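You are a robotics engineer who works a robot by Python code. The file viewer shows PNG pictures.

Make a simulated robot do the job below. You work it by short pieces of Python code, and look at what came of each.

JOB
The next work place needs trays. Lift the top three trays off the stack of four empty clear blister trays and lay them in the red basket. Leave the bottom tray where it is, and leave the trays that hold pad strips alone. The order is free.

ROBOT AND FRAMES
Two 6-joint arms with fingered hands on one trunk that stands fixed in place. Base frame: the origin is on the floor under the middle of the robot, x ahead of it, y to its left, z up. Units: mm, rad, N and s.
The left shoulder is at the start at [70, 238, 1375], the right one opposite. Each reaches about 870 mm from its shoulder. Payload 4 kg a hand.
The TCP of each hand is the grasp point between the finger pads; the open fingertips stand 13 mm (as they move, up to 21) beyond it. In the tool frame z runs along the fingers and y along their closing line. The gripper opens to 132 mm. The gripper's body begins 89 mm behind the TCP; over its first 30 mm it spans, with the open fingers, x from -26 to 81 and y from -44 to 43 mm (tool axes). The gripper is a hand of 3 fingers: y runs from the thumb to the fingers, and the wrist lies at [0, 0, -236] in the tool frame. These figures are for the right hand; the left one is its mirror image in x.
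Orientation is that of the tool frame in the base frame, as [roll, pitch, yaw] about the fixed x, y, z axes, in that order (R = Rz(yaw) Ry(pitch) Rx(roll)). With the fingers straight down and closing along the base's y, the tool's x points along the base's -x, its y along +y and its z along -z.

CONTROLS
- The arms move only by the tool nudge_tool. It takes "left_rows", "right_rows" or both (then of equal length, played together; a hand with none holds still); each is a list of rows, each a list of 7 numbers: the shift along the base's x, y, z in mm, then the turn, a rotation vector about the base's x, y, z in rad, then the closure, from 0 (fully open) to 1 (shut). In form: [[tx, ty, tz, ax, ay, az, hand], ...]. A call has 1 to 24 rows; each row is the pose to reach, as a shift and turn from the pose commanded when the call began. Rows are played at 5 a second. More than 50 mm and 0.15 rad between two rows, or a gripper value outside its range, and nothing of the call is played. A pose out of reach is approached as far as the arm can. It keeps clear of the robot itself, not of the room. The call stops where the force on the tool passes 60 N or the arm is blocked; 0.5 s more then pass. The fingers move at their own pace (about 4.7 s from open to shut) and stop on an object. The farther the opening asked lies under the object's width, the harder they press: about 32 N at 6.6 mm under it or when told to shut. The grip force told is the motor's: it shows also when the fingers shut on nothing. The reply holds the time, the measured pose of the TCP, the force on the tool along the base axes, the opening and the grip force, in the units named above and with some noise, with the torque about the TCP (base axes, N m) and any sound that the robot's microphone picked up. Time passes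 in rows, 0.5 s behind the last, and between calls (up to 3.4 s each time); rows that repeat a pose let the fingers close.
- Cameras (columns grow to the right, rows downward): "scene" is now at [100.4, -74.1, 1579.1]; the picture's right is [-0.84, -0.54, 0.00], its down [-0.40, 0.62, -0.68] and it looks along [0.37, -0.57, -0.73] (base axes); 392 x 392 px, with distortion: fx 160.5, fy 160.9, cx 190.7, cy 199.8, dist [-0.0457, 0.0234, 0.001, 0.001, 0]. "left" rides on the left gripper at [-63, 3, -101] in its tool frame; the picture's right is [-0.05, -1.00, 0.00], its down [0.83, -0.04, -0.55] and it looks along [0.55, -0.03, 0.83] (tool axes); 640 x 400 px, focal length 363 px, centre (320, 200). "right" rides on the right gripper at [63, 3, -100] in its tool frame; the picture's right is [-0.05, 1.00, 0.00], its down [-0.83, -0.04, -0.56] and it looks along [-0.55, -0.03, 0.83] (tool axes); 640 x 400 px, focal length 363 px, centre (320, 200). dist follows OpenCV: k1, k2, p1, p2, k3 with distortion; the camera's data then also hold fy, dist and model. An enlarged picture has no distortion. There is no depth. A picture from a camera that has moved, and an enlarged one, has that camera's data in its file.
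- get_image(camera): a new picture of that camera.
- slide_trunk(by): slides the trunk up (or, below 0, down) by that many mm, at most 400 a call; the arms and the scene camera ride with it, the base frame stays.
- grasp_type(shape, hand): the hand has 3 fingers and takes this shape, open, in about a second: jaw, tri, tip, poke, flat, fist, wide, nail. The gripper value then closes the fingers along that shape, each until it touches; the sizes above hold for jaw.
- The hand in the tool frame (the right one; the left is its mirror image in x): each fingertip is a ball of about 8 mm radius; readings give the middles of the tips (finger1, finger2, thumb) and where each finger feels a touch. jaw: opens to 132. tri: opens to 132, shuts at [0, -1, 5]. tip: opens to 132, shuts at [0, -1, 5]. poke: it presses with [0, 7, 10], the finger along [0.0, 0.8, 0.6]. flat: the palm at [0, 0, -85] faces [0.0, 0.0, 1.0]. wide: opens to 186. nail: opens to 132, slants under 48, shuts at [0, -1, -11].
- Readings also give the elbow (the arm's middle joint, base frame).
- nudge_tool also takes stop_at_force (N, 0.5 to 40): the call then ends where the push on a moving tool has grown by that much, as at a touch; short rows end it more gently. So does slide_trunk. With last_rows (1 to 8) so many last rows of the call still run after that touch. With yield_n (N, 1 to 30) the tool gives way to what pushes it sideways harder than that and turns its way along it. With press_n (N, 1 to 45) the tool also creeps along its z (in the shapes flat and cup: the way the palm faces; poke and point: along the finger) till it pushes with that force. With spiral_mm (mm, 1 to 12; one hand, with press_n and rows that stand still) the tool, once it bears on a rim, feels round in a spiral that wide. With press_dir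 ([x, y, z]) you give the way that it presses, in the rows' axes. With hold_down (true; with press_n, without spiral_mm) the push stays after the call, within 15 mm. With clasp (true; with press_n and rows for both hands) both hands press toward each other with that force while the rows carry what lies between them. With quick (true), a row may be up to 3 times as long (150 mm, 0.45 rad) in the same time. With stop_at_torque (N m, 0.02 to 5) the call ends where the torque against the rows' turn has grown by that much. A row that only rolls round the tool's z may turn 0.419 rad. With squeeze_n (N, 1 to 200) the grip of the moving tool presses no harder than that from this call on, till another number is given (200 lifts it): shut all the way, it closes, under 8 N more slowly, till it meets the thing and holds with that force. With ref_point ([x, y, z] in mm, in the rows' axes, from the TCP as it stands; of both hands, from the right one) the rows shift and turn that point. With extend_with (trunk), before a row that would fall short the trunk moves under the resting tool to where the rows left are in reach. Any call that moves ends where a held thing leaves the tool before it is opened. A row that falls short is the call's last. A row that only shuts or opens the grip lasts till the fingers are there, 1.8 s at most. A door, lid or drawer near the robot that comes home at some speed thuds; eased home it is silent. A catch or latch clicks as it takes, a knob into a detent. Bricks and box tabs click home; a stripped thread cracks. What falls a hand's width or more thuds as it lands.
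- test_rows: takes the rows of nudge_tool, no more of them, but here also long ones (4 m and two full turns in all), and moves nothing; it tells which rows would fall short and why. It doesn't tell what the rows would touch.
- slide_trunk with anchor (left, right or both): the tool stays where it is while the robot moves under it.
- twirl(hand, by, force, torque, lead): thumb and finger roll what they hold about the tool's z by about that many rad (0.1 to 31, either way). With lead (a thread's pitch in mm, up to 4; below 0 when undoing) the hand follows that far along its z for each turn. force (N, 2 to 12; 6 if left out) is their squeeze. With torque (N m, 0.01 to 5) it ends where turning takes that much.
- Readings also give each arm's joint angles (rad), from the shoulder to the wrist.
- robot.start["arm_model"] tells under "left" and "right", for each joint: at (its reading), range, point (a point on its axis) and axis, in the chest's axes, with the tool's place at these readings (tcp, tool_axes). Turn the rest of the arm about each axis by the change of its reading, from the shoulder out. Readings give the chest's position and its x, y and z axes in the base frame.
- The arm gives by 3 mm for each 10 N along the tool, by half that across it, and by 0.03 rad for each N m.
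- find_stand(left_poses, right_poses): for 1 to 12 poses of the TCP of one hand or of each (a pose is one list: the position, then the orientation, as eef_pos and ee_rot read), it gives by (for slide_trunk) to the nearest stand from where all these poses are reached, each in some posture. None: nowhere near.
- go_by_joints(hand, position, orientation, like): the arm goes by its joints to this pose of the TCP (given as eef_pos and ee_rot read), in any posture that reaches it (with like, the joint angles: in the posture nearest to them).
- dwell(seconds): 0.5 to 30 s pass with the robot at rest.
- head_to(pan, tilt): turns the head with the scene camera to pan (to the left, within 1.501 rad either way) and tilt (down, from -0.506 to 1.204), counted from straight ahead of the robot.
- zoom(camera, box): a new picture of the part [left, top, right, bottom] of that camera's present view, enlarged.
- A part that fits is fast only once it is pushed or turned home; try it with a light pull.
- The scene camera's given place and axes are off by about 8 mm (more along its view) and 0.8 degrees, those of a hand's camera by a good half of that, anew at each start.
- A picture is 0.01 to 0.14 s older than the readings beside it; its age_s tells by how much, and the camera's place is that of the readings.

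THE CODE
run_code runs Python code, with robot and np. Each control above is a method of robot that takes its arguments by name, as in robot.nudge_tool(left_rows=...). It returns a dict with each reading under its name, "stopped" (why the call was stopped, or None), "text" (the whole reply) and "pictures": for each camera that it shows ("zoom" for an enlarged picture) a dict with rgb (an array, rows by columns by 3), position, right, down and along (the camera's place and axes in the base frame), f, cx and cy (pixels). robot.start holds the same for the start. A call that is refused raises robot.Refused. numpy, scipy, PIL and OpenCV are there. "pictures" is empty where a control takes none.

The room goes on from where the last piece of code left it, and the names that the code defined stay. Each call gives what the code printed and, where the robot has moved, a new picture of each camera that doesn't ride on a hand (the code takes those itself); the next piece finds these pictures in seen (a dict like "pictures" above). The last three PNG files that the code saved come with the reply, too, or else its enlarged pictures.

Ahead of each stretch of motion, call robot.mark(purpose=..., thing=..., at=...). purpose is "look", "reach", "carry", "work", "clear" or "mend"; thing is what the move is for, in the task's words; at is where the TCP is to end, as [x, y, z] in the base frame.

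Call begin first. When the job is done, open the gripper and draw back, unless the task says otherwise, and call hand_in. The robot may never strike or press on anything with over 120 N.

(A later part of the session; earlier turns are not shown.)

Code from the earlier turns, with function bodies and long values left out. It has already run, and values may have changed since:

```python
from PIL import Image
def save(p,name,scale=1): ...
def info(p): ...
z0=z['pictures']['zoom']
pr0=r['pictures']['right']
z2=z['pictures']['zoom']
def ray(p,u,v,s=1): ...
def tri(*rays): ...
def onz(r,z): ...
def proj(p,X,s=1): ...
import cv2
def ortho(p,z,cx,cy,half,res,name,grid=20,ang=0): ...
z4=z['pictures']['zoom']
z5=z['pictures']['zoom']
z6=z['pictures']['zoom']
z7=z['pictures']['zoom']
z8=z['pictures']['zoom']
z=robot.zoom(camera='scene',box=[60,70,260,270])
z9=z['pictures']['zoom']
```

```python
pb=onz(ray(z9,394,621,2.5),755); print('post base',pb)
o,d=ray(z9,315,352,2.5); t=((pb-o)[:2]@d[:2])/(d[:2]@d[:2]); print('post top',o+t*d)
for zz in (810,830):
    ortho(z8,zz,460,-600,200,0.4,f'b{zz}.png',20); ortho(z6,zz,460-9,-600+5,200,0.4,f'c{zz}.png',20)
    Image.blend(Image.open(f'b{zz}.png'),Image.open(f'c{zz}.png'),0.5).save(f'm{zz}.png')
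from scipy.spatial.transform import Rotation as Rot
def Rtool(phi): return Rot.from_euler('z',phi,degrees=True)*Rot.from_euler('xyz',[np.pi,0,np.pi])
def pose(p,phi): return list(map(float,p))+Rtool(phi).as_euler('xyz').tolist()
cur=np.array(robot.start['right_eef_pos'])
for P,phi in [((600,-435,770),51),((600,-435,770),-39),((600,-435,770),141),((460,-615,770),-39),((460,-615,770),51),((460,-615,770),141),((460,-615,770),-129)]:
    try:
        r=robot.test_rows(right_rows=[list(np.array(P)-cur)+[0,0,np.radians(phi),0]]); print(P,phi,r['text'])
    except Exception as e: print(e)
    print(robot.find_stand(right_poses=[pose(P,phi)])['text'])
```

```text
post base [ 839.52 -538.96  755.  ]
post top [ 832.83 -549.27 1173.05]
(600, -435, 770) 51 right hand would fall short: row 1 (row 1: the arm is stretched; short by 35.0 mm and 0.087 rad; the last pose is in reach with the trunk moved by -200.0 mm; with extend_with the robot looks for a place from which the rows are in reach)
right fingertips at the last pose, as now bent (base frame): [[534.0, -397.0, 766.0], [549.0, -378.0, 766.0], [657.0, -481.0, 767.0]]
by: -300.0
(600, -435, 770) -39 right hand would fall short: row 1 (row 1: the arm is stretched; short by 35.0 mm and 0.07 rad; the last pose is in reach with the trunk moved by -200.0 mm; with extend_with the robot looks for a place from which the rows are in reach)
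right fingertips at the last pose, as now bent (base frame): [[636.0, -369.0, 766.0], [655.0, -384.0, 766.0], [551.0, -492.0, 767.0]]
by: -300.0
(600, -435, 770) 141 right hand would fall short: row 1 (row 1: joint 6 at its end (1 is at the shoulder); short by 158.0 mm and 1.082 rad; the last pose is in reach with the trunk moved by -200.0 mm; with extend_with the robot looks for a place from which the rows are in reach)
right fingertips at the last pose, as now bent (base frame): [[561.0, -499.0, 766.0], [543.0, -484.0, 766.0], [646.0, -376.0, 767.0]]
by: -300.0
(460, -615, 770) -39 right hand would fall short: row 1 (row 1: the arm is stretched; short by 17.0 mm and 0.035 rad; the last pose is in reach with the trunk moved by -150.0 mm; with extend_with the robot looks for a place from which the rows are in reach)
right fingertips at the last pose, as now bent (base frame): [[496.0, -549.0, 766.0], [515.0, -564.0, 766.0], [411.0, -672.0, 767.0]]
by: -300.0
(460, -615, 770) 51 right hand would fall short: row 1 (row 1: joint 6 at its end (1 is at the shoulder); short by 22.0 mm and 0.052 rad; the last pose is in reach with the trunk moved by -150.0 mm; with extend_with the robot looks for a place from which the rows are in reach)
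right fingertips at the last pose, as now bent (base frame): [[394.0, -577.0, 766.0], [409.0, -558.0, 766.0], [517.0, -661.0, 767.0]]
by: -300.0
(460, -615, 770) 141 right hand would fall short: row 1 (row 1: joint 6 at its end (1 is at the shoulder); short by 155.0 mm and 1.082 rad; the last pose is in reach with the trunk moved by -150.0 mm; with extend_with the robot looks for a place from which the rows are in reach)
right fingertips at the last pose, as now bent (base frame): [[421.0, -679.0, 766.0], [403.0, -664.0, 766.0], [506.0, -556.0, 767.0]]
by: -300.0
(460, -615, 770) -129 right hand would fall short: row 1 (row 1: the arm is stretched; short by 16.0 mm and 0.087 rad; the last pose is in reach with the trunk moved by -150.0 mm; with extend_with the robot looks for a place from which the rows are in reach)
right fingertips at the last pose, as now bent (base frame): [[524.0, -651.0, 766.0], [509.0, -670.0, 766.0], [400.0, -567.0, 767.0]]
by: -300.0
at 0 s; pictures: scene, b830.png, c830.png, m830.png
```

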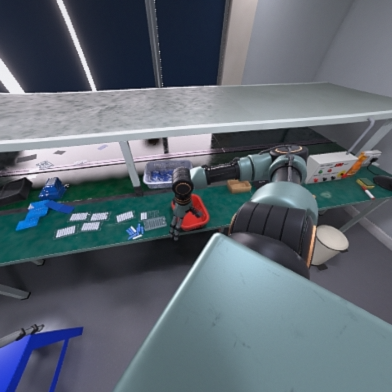

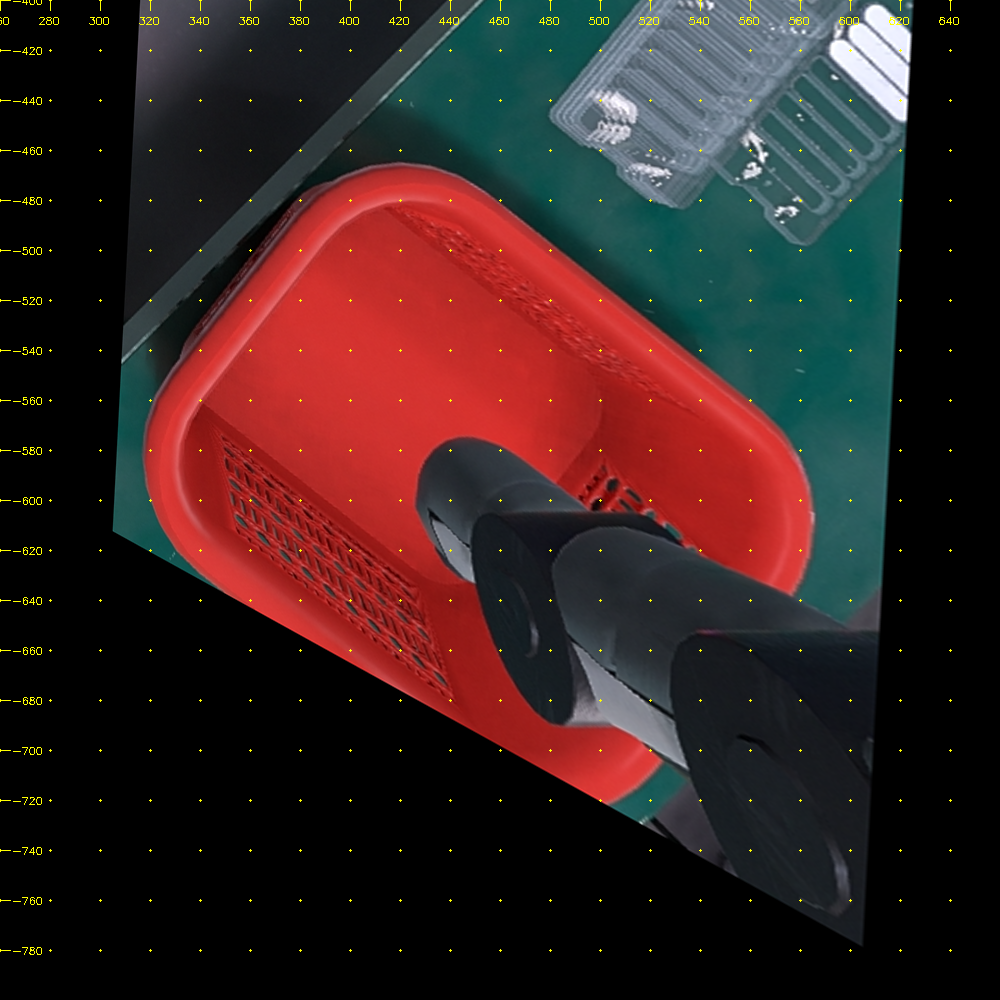

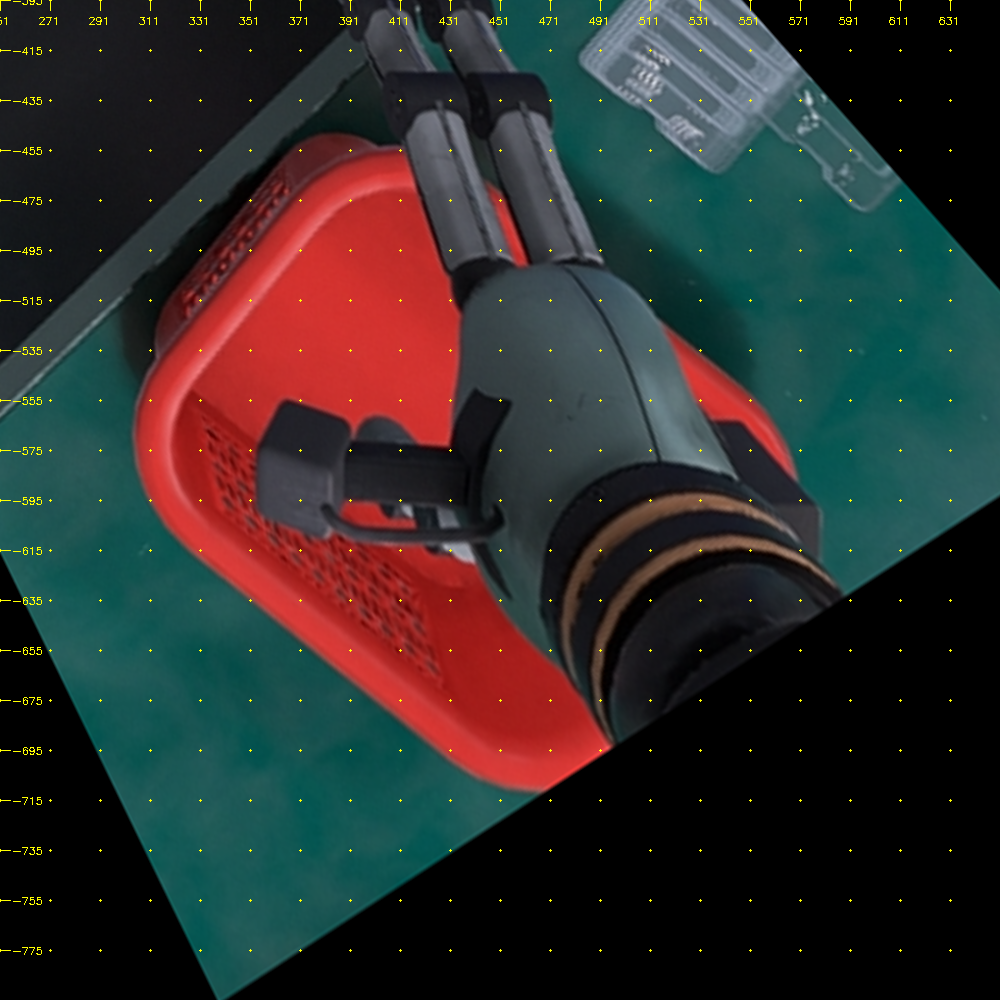

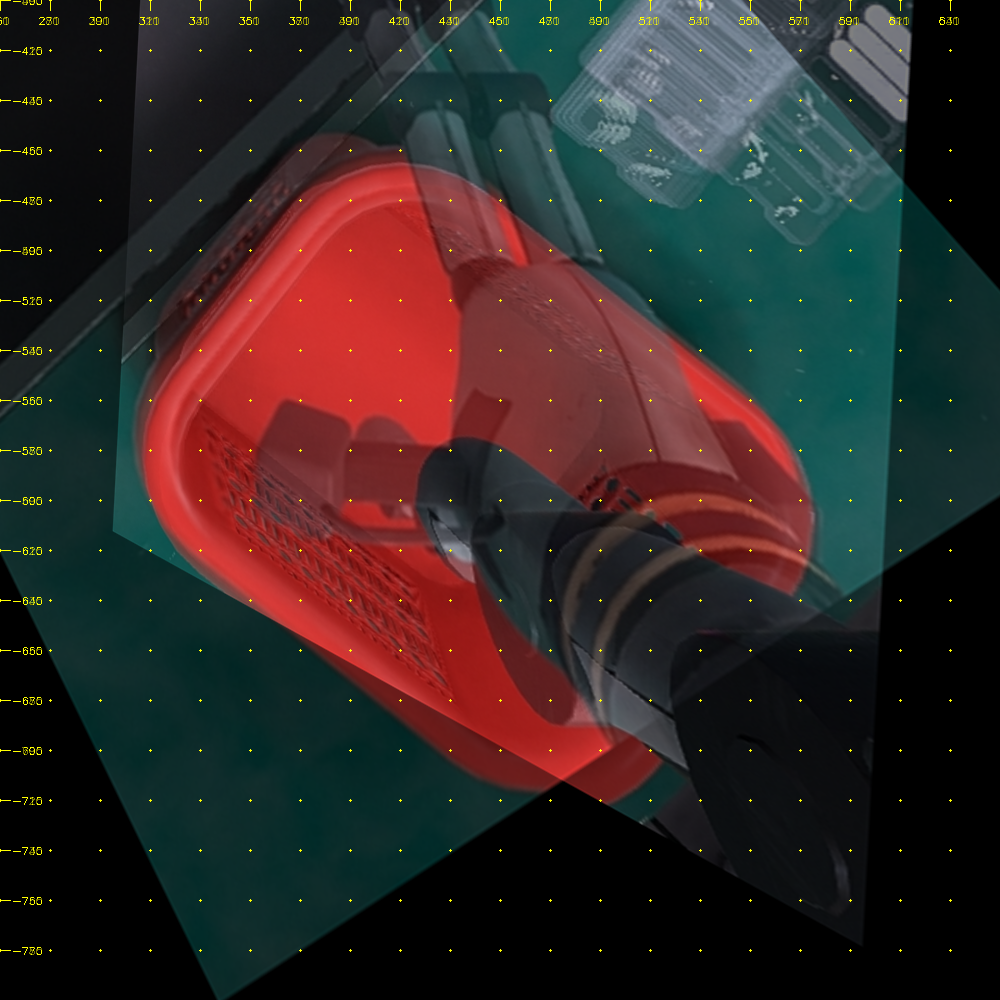

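```python
A=np.radians(51)
ortho(z2,754,598,-436,100,0.18,'o1.png',10,A)
ortho(z2,774.5,598,-436,100,0.18,'o2.png',10,A)
```

```text
at 0 s; pictures: o1.png, o2.png
```

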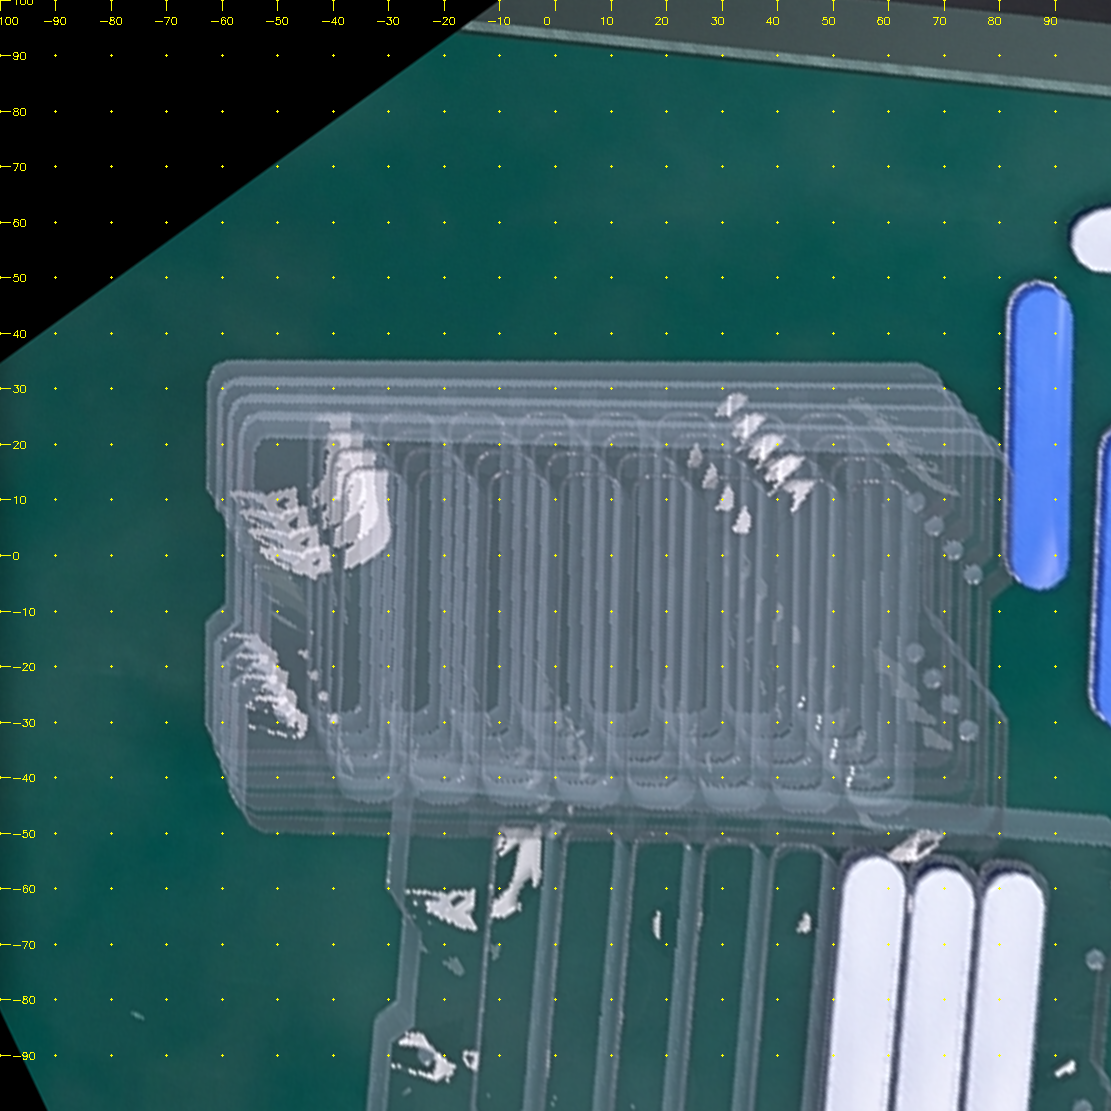

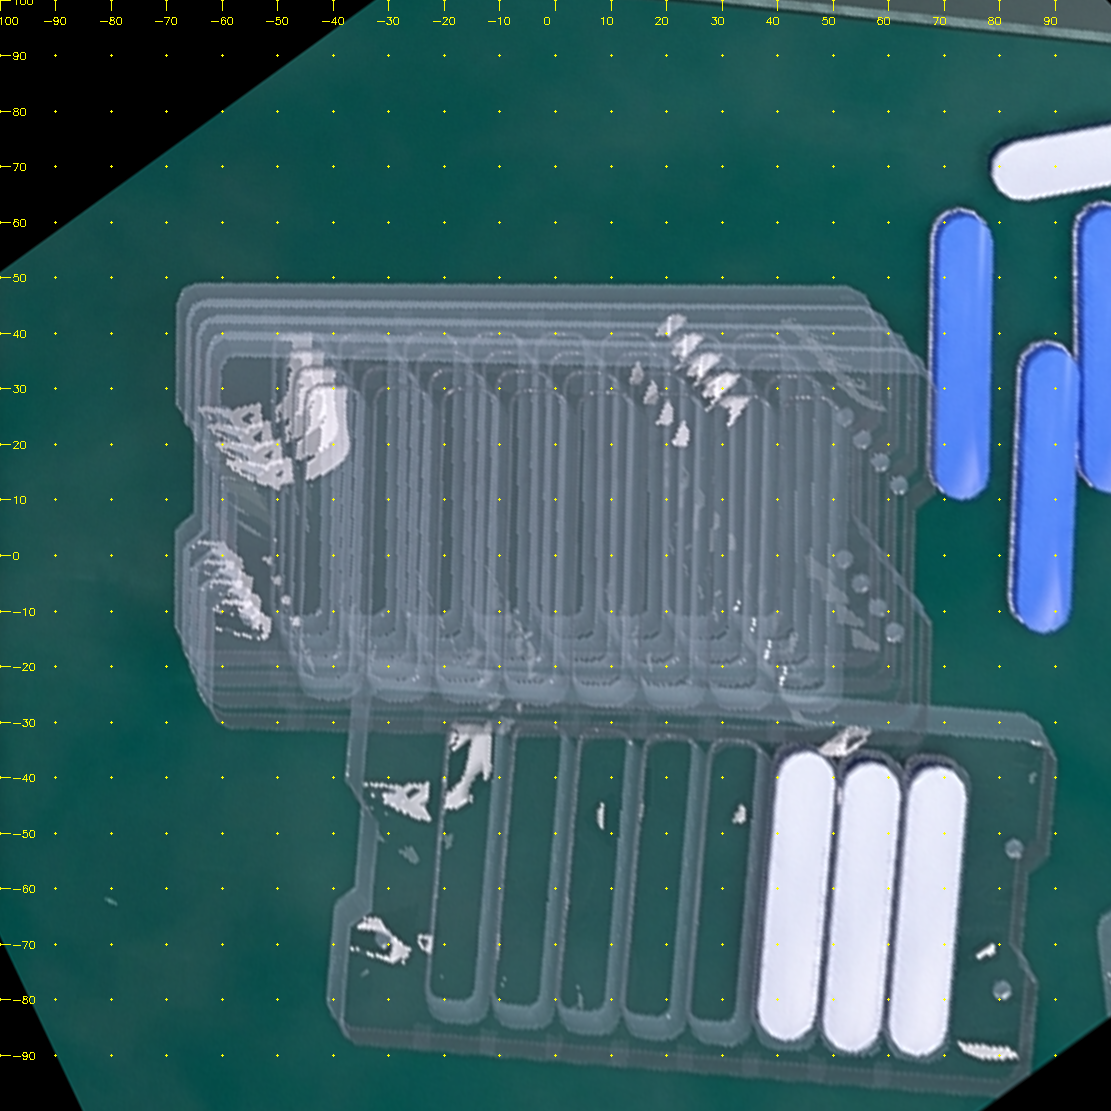

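```python
from scipy.optimize import least_squares
am=robot.start['arm_model']['right']
def fk(q):
    p=np.array(am['tcp']);R=np.array(am['tool_axes']).T; el=np.array(am['point'][3])
    for i in range(6,-1,-1):
        ax=np.array(am['axis'][i])
        if np.linalg.norm(ax)<.5: continue
        M=Rot.from_rotvec(ax*(q[i]-am['at'][i])).as_matrix(); c=np.array(am['point'][i])
        p=c+M@(p-c);R=M@R
        if i<3: el=c+M@(el-c)
    return p,R,el
def ik(P,phi,cz,q0):
    ch=np.array([2.5,-.5,cz]);Rt=Rtool(phi).as_matrix()
    def f(x):
        q=np.insert(x,2,0);p,R,_=fk(q); return np.r_[p+ch-P,300*Rot.from_matrix(R@Rt.T).as_rotvec()]
    s=least_squares(f,np.delete(q0,2)); q=np.insert(s.x,2,0); return q,s.cost,fk(q)[2]+ch
way=[(343,-388,1014,0,1375),(571,-467,1014,51,1375),(571,-467,824,51,1185),(571,-467,768,51,1185),(571,-467,880,51,1185),(412,-565,880,-39,1185),(412,-565,768,-39,1185),(400,-540,930,-39,1185)]
q=np.array(am['at'])
for a,b in zip(way,way[1:]):
    for t in np.linspace(0,1,9)[1:]:
        w=np.array(a)*(1-t)+np.array(b)*t; q,c,el=ik(w[:3],w[3],w[4],q)
        if t in(.5,1): print(w,q,round(c,2),el)
print(robot.test_rows(right_rows=[[228,-79,0,0,0,np.radians(51),0.38]])['text'])
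print(robot.get_image(camera='right').keys())
```

```text
[ 457.  -427.5 1014.    25.5 1375. ] [ 0.24  0.72  0.    1.77  0.77 -1.96 -1.87] 0.0 [ 157.17 -449.04 1150.  ]
[ 571. -467. 1014.   51. 1375.] [ 0.69  0.5   0.    1.15  0.4  -1.89 -2.67] 0.0 [ 271.55 -392.02 1178.78]
[ 571. -467.  919.   51. 1280.] [ 0.69  0.5   0.    1.15  0.4  -1.89 -2.67] 0.0 [ 271.55 -392.02 1083.78]
[ 571. -467.  824.   51. 1185.] [ 0.69  0.5   0.    1.15  0.4  -1.89 -2.67] 0.0 [ 271.55 -392.02  988.78]
[ 571. -467.  796.   51. 1185.] [ 0.67  0.49  0.    1.11  0.39 -1.82 -2.68] 0.0 [ 268.25 -387.92  982.34]
[ 571. -467.  768.   51. 1185.] [ 0.65  0.47  0.    1.05  0.38 -1.74 -2.69] 0.0 [ 266.59 -383.24  977.36]
[ 571. -467.  824.   51. 1185.] [ 0.69  0.5   0.    1.15  0.4  -1.89 -2.67] 0.0 [ 271.55 -392.02  988.78]
[ 571. -467.  880.   51. 1185.] [ 0.76  0.53  0.    1.22  0.42 -2.01 -2.65] 0.0 [ 282.2  -398.1  1005.59]
[ 491.5 -516.   880.     6.  1185. ] [ 0.48  0.83  0.    1.48  0.79 -1.99 -1.75] 0.0 [ 197.13 -472.53 1007.3 ]
[ 412. -565.  880.  -39. 1185.] [-0.08  1.44  0.    1.63  1.43 -1.5  -0.83] 0.0 [  96.23 -554.62 1141.31]
[ 412. -565.  824.  -39. 1185.] [-0.03  1.23  0.    1.58  1.23 -1.55 -0.88] 0.0 [  96.63 -539.02 1077.93]
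[ 412. -565.  768.  -39. 1185.] [-0.    1.06  0.    1.49  1.07 -1.53 -0.96] 0.0 [  99.78 -517.17 1030.3 ]
[ 406.  -552.5  849.   -39.  1185. ] [-0.14  1.4   0.    1.67  1.39 -1.45 -0.8 ] 0.0 [  91.89 -552.72 1127.48]
[ 400. -540.  930.  -39. 1185.] [-0.06  1.57  0.    1.72  1.57 -1.54 -0.74] 72.54 [  99.44 -557.44 1184.38]
every row is in reach
right fingertips at the last pose, as now bent (base frame): [[505.0, -429.0, 1010.0], [520.0, -410.0, 1010.0], [628.0, -513.0, 1011.0]]
dict_keys(['stopped', 'text', 'taken', 'pictures'])
at 0 s; pictures: scene
```

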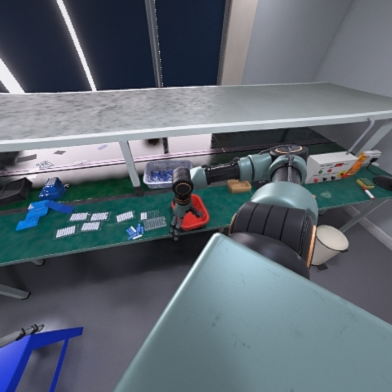

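```python
S=dict(p=np.array([343.1,-388.2,1013.9]),R=Rtool(0),c=0.0)
log=[]
def play(poses,**kw):
    rows=[]
    for P,R,c in poses:
        rows.append(list(map(float,np.r_[np.array(P)-S['p'],(R*S['R'].inv()).as_rotvec(),c])))
    r=robot.nudge_tool(right_rows=rows,**kw); log.append(r)
    if r['stopped']:
        S['p']=np.array(r['right_eef_pos']);S['R']=Rot.from_euler('xyz',r['right_ee_rot'])
    else:
        S['p']=np.array(poses[-1][0],float);S['R']=poses[-1][1]
    S['c']=poses[-1][2]
    show(r); return r
def show(r):
    print('stopped:',r['stopped']); print('\n'.join(l for l in r['text'].split('\n') if not l.startswith('left')))
def line(P,R,c,n):
    out=[];rv=(R*S['R'].inv()).as_rotvec()
    for i in range(1,n+1):
        t=i/n;s=t*t*(3-2*t)
        out.append((S['p']+s*(np.array(P)-S['p']),Rot.from_rotvec(rv*s)*S['R'],S['c']+t*(c-S['c'])))
    return out
robot.mark(purpose='reach',thing='top three trays of the stack of empty blister trays',at=[571,-467,770])
r=play(line([571,-467,975],Rtool(51),0.36,10))
rB=r
pB=robot.get_image(camera='right')['pictures']['right']; save(pB,'pB.png',2); print(info(pB))
```

```text
stopped: None
time_s: 3.1
right_eef_pos: [569.2, -466.7, 974.7]
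right_ee_rot: [3.14, 0.0, -2.251]
right_force: [0.0, 0.9, -0.4]
right_ft_torque: [-0.02, -0.01, 0.02]
right_gripper_width: 82.7
right_finger_force: 0.0
right_shape: jaw
right_fingertips: [[11.6, 49.0, 5.3], [-12.1, 49.8, 5.3], [-0.9, -51.5, 5.0]]
right_joint angles: [0.642, 0.49, 0.0, 1.124, 0.4, -1.806, -2.672]
right_elbow: [263.7, -390.9, 1166.1]
right joints allow a turn about the tool's z of: [5.585, -0.175]
trunk travel left (down, up): [-821.0, 119.0]
chest position: [4.0, -1.5, 1373.9]
chest axes: [[1.0, 0.0, -0.003], [0.0, 1.0, 0.0007], [0.003, -0.0007, 1.0]]
head pan, tilt: [-0.995, 0.824]
{'position': [527.7, -513.4, 1076.6], 'right': [-0.743, 0.669, 0.002], 'down': [0.558, 0.618, 0.554], 'along': [0.37, 0.413, -0.832], 'f': 363.1, 'cx': 320.0, 'cy': 200.0, 'age_s': 0.02, 'rgb': (400, 640, 3)}
at 3 s; pictures: scene, pB.png
```

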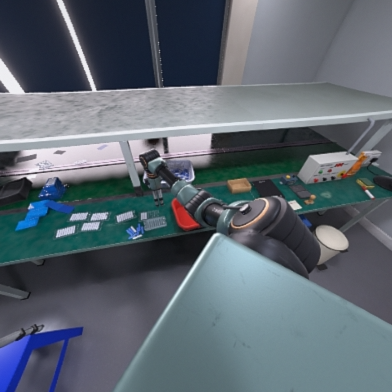

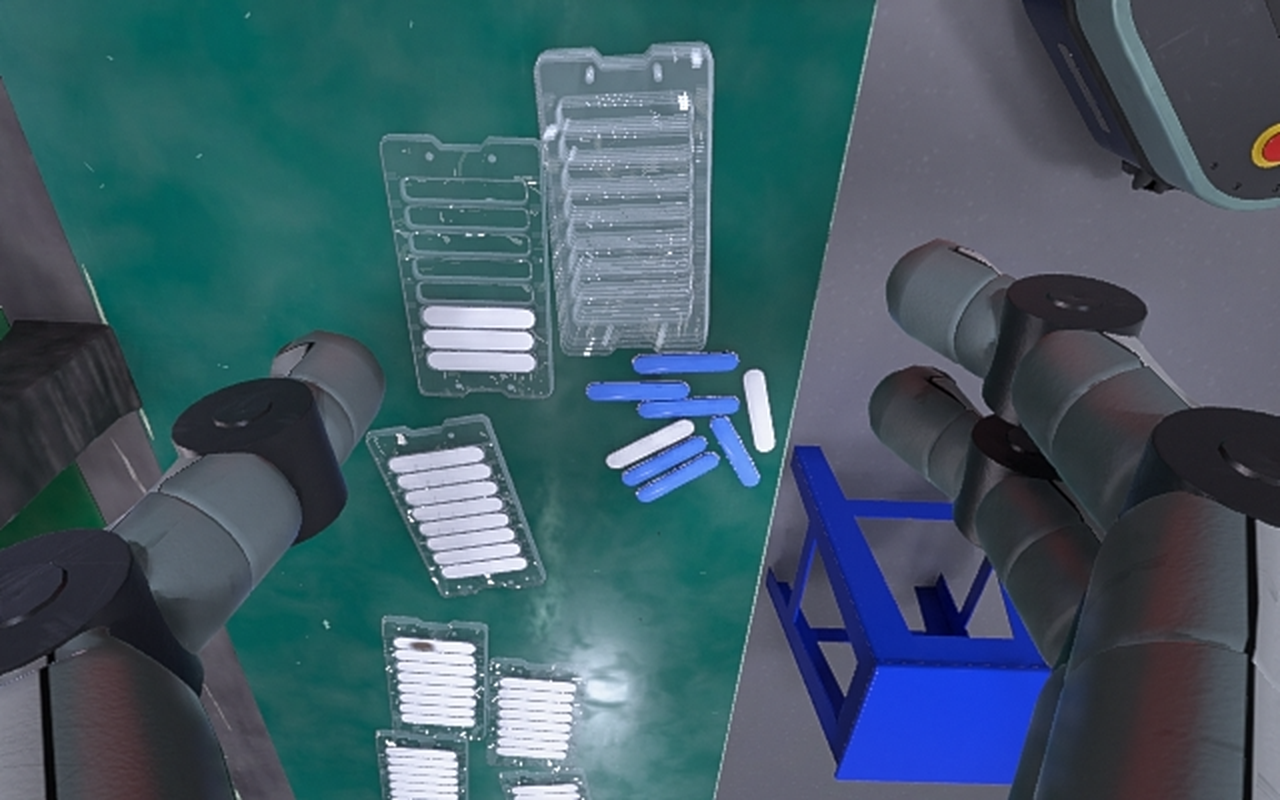

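```python
def zoom(cam,box,name,s=2):
    p=robot.zoom(camera=cam,box=box)['pictures']['zoom']; save(p,name,s); return p
zB1=zoom('right',[180,10,400,260],'zB1.png')
zB2=zoom('right',[200,10,370,116],'zB2.png')
zB3=zoom('right',[200,140,392,260],'zB3.png')
print(pB['position'],pB['right'],pB['down'],pB['along'])
```

```text
[ 527.7 -513.4 1076.6] [-0.74  0.67  0.  ] [0.56 0.62 0.55] [ 0.37  0.41 -0.83]
at 3 s; pictures: zB1.png, zB2.png, zB3.png
```

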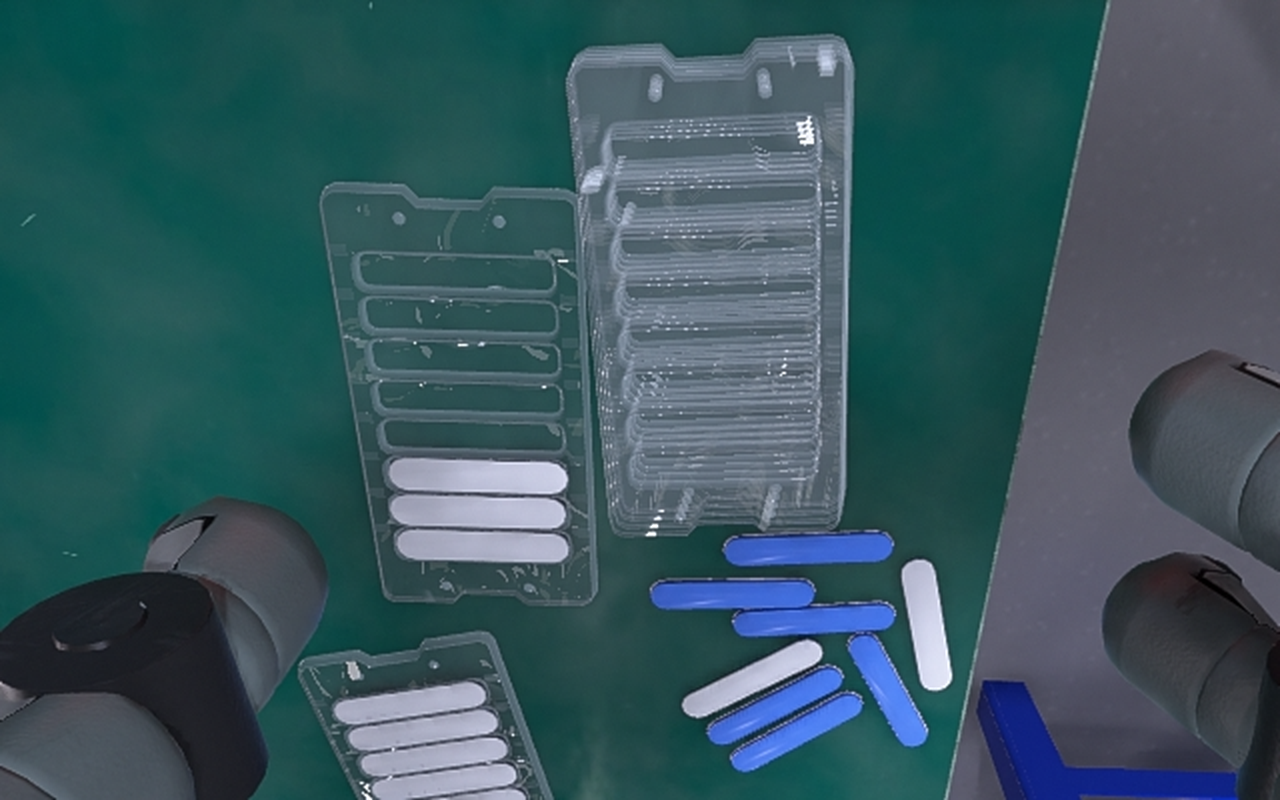

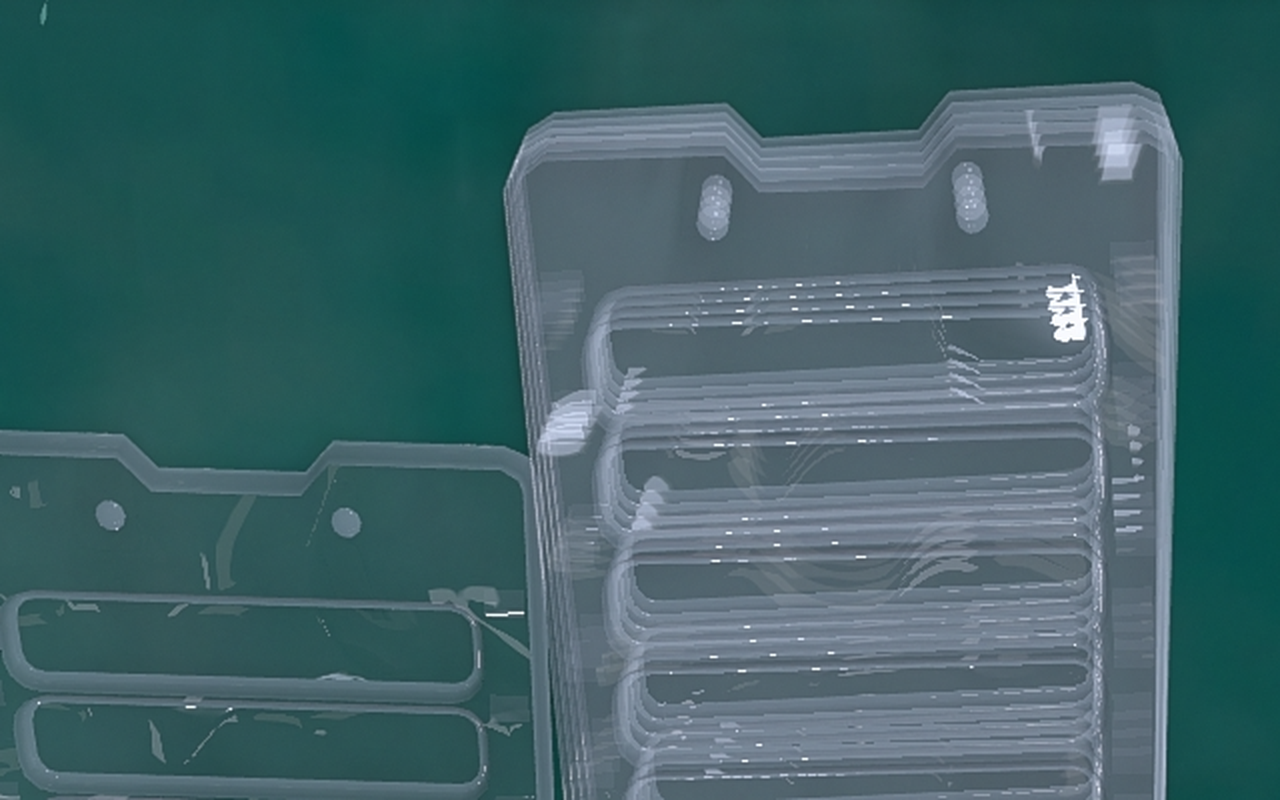

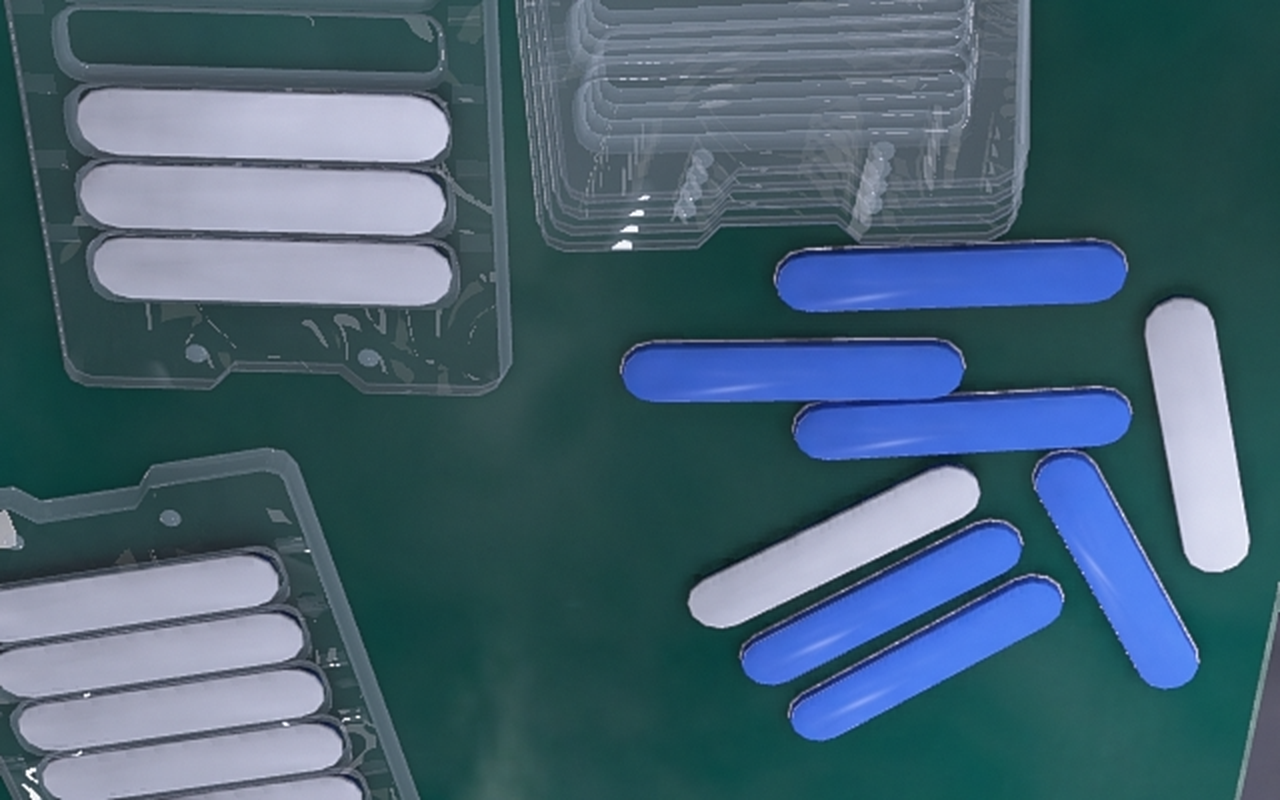

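```python
prs={'nd1':((z2,692,758),(zB3,196,353)),'nd2':((z2,765,703),(zB3,368,357)),'nd3':((z4,346,774),(zB2,110,515)),
'top far':((z5,656,581),(zB3,684,212)),'top near':((z5,811,443),(zB3,870,205)),'bot far':((z5,661,476),(zB3,702,158)),'bot near':((z5,808,336),(zB3,883,151)),
'speck':((z4,36,583),(zB2,44,13))}
for k,(a,b) in prs.items(): print(k,tri(ray(*a,2),ray(*b,2)))
ortho(zB1,754,598,-436,100,0.18,'o1.png',10,A)
```

```text
nd1 (array([ 734.88, -424.71,  754.9 ]), [np.float64(0.6163119602114341), np.float64(0.6163119602113537)])
nd2 (array([ 715.69, -405.79,  754.54]), [np.float64(0.4399199124392253), np.float64(0.4399199124391238)])
nd3 (array([ 653.36, -510.21,  754.62]), [np.float64(0.5865695886267854), np.float64(0.5865695886270147)])
top far (array([ 654.75, -396.89,  768.27]), [np.float64(0.8093165742712267), np.float64(0.8093165742711663)])
top near (array([ 634.12, -379.35,  768.17]), [np.float64(0.540794091793775), np.float64(0.5407940917937907)])
bot far (array([ 652.26, -396.29,  754.55]), [np.float64(0.5043959260336693), np.float64(0.5043959260338575)])
bot near (array([ 631.32, -379.08,  754.67]), [np.float64(0.5208851289808872), np.float64(0.520885128980754)])
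speck (array([ 619.11, -548.05,  749.93]), [np.float64(0.3407863695489212), np.float64(0.3407863695488854)])
at 3 s; pictures: o1.png
```

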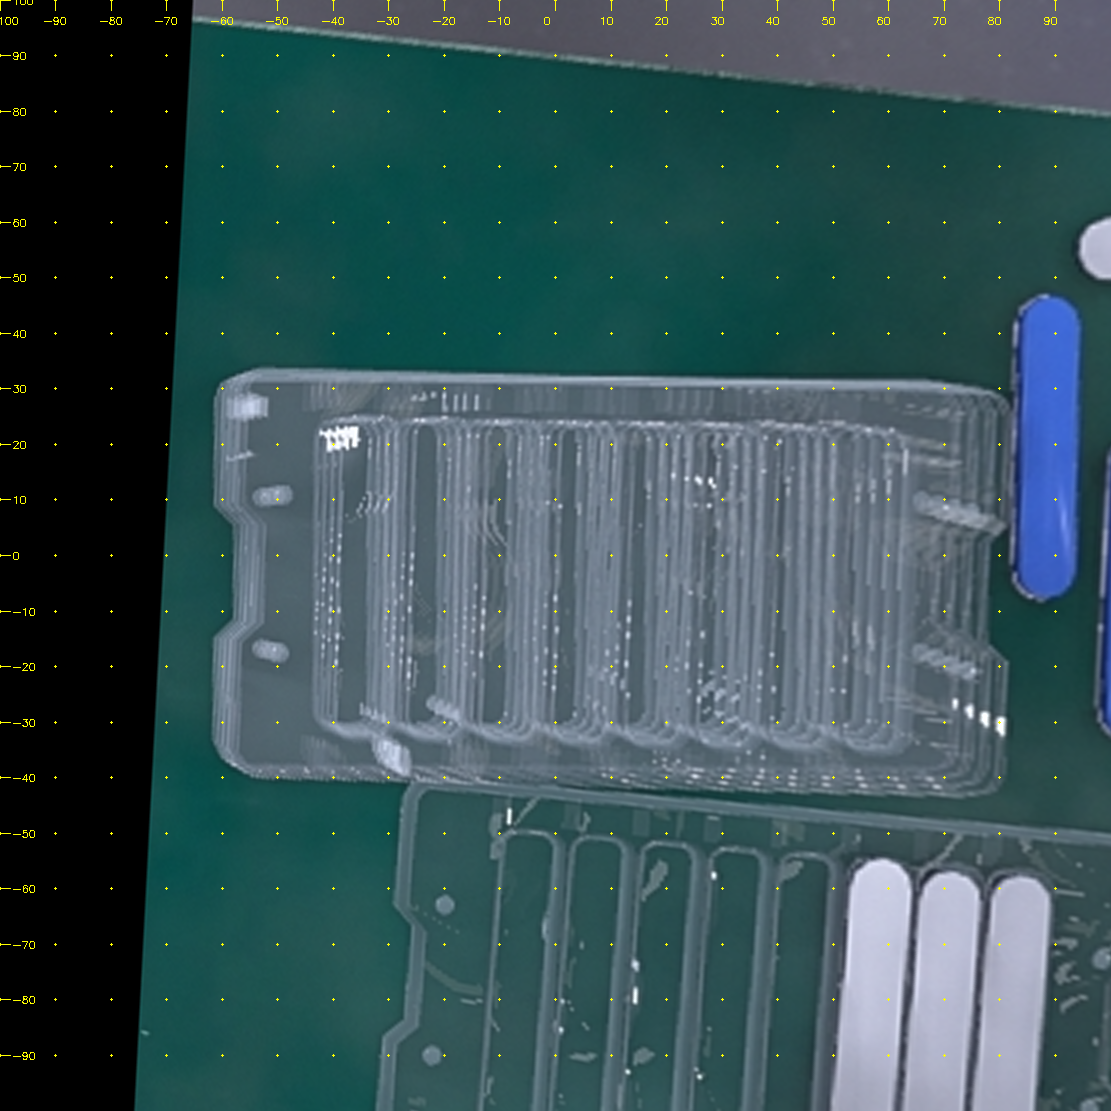

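```python
r=robot.slide_trunk(by=-165); show(r); rC=r; S['p']=S['p']+[0,0,-165]
pC=robot.get_image(camera='right')['pictures']['right']; save(pC,'pC.png',2); print(info(pC))
```

```text
stopped: None
time_s: 5.7
right_eef_pos: [569.6, -467.0, 812.1]
right_ee_rot: [3.14, 0.0, -2.252]
right_force: [-0.2, 0.0, 0.4]
right_ft_torque: [0.01, -0.04, 0.0]
right_gripper_width: 83.6
right_finger_force: 0.1
right_shape: jaw
right_fingertips: [[11.6, 49.0, 5.3], [-12.1, 49.8, 5.3], [-0.9, -51.5, 5.0]]
right_joint angles: [0.644, 0.492, 0.0, 1.122, 0.4, -1.806, -2.672]
right_elbow: [262.0, -389.5, 1001.0]
trunk travel left (down, up): [-656.0, 284.0]
chest position: [3.6, -1.0, 1209.3]
chest axes: [[1.0, 0.0, -0.0026], [0.0, 1.0, 0.0007], [0.0026, -0.0007, 1.0]]
head pan, tilt: [-0.995, 0.824]
{'position': [527.6, -513.6, 913.3], 'right': [-0.742, 0.67, 0.001], 'down': [0.558, 0.617, 0.556], 'along': [0.372, 0.413, -0.831], 'f': 363.1, 'cx': 320.0, 'cy': 200.0, 'age_s': 0.029, 'rgb': (400, 640, 3)}
at 6 s; pictures: scene, pC.png
```

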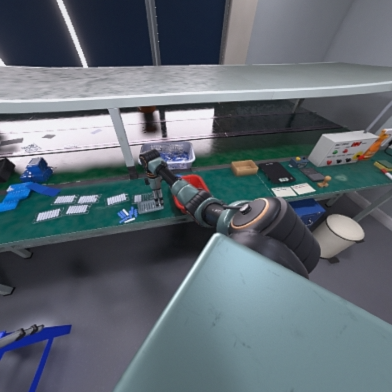

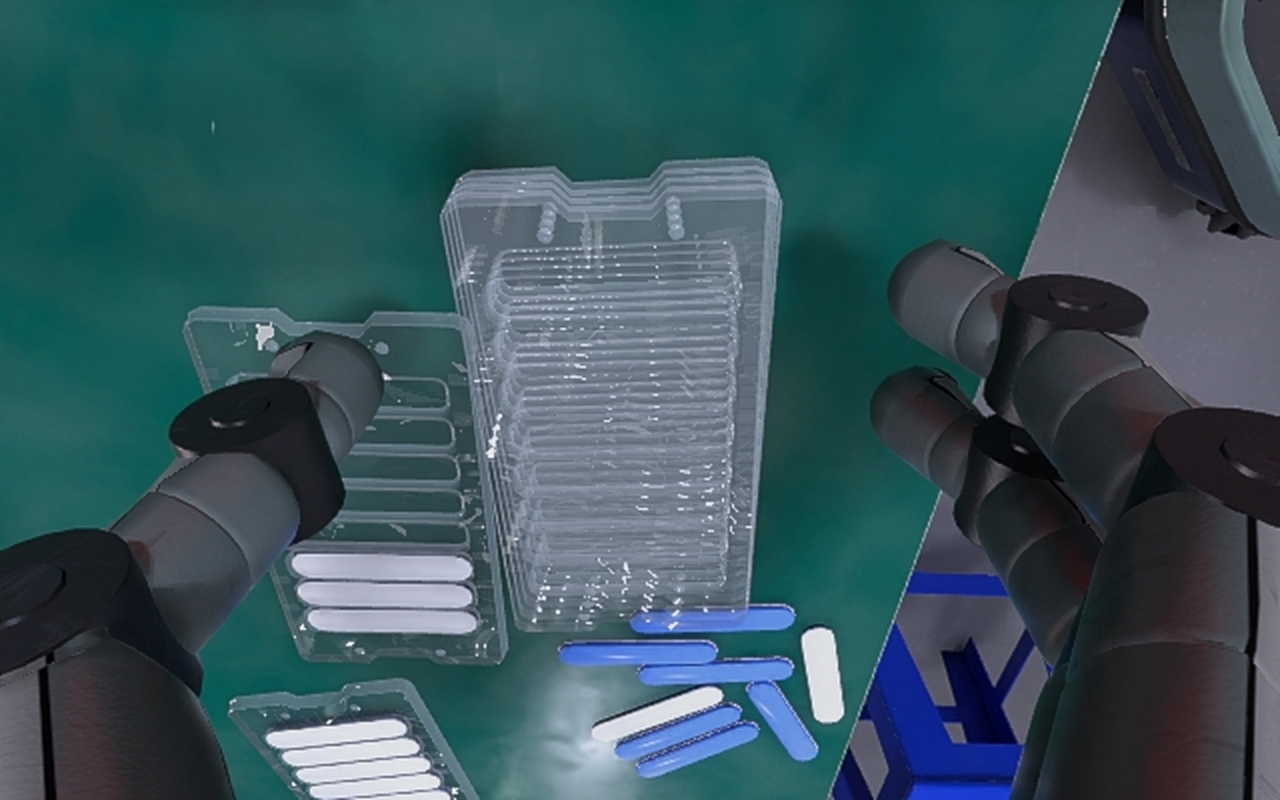

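```python
zC1=zoom('right',[200,60,410,191],'zC1.png')
zC2=zoom('right',[70,55,270,230],'zC2.png')
zC3=zoom('scene',[125,175,175,225],'zC3.png',2.5)
```

```text
at 6 s; pictures: zC1.png, zC2.png, zC3.png
```

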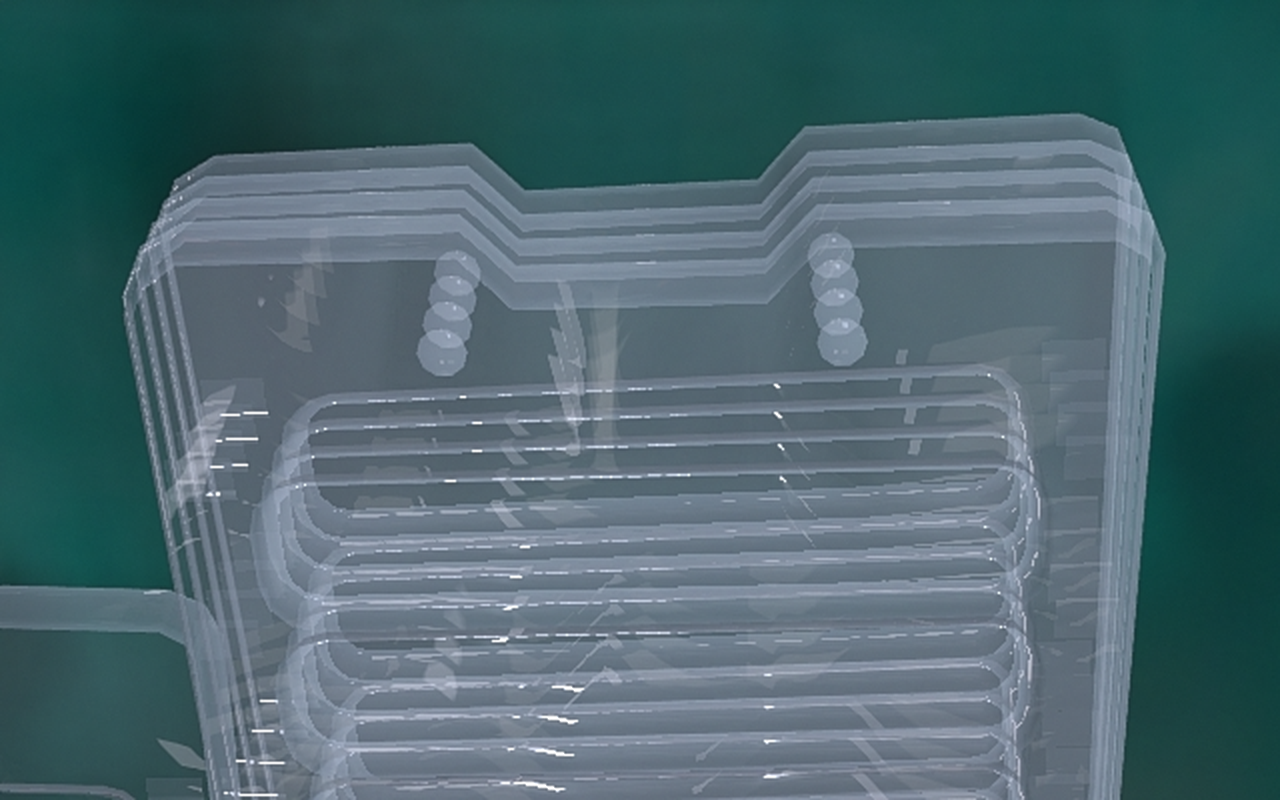

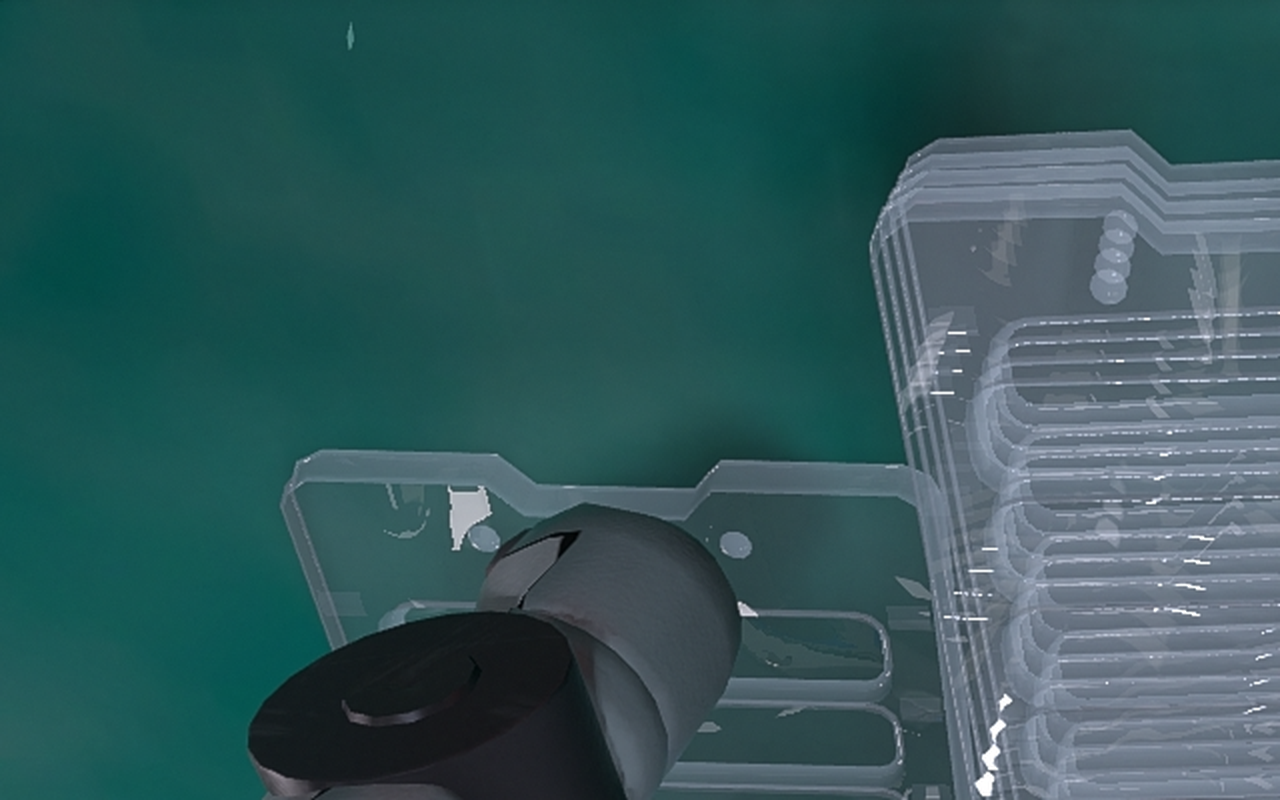

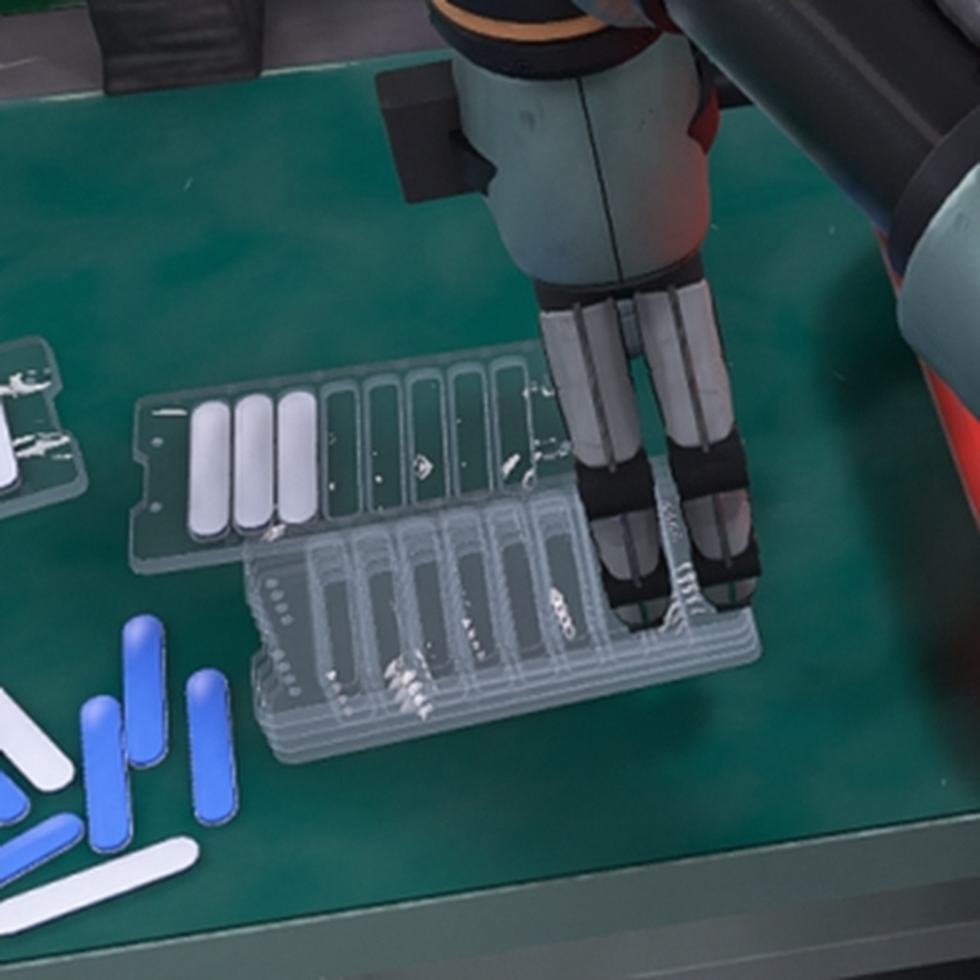

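```python
zC4=zoom('right',[420,105,620,260],'zC4.png')
zC5=zoom('right',[130,250,430,400],'zC5.png')
zC6=zoom('scene',[160,165,220,225],'zC6.png',2.5)
```

```text
at 6 s; pictures: zC4.png, zC5.png, zC6.png
```

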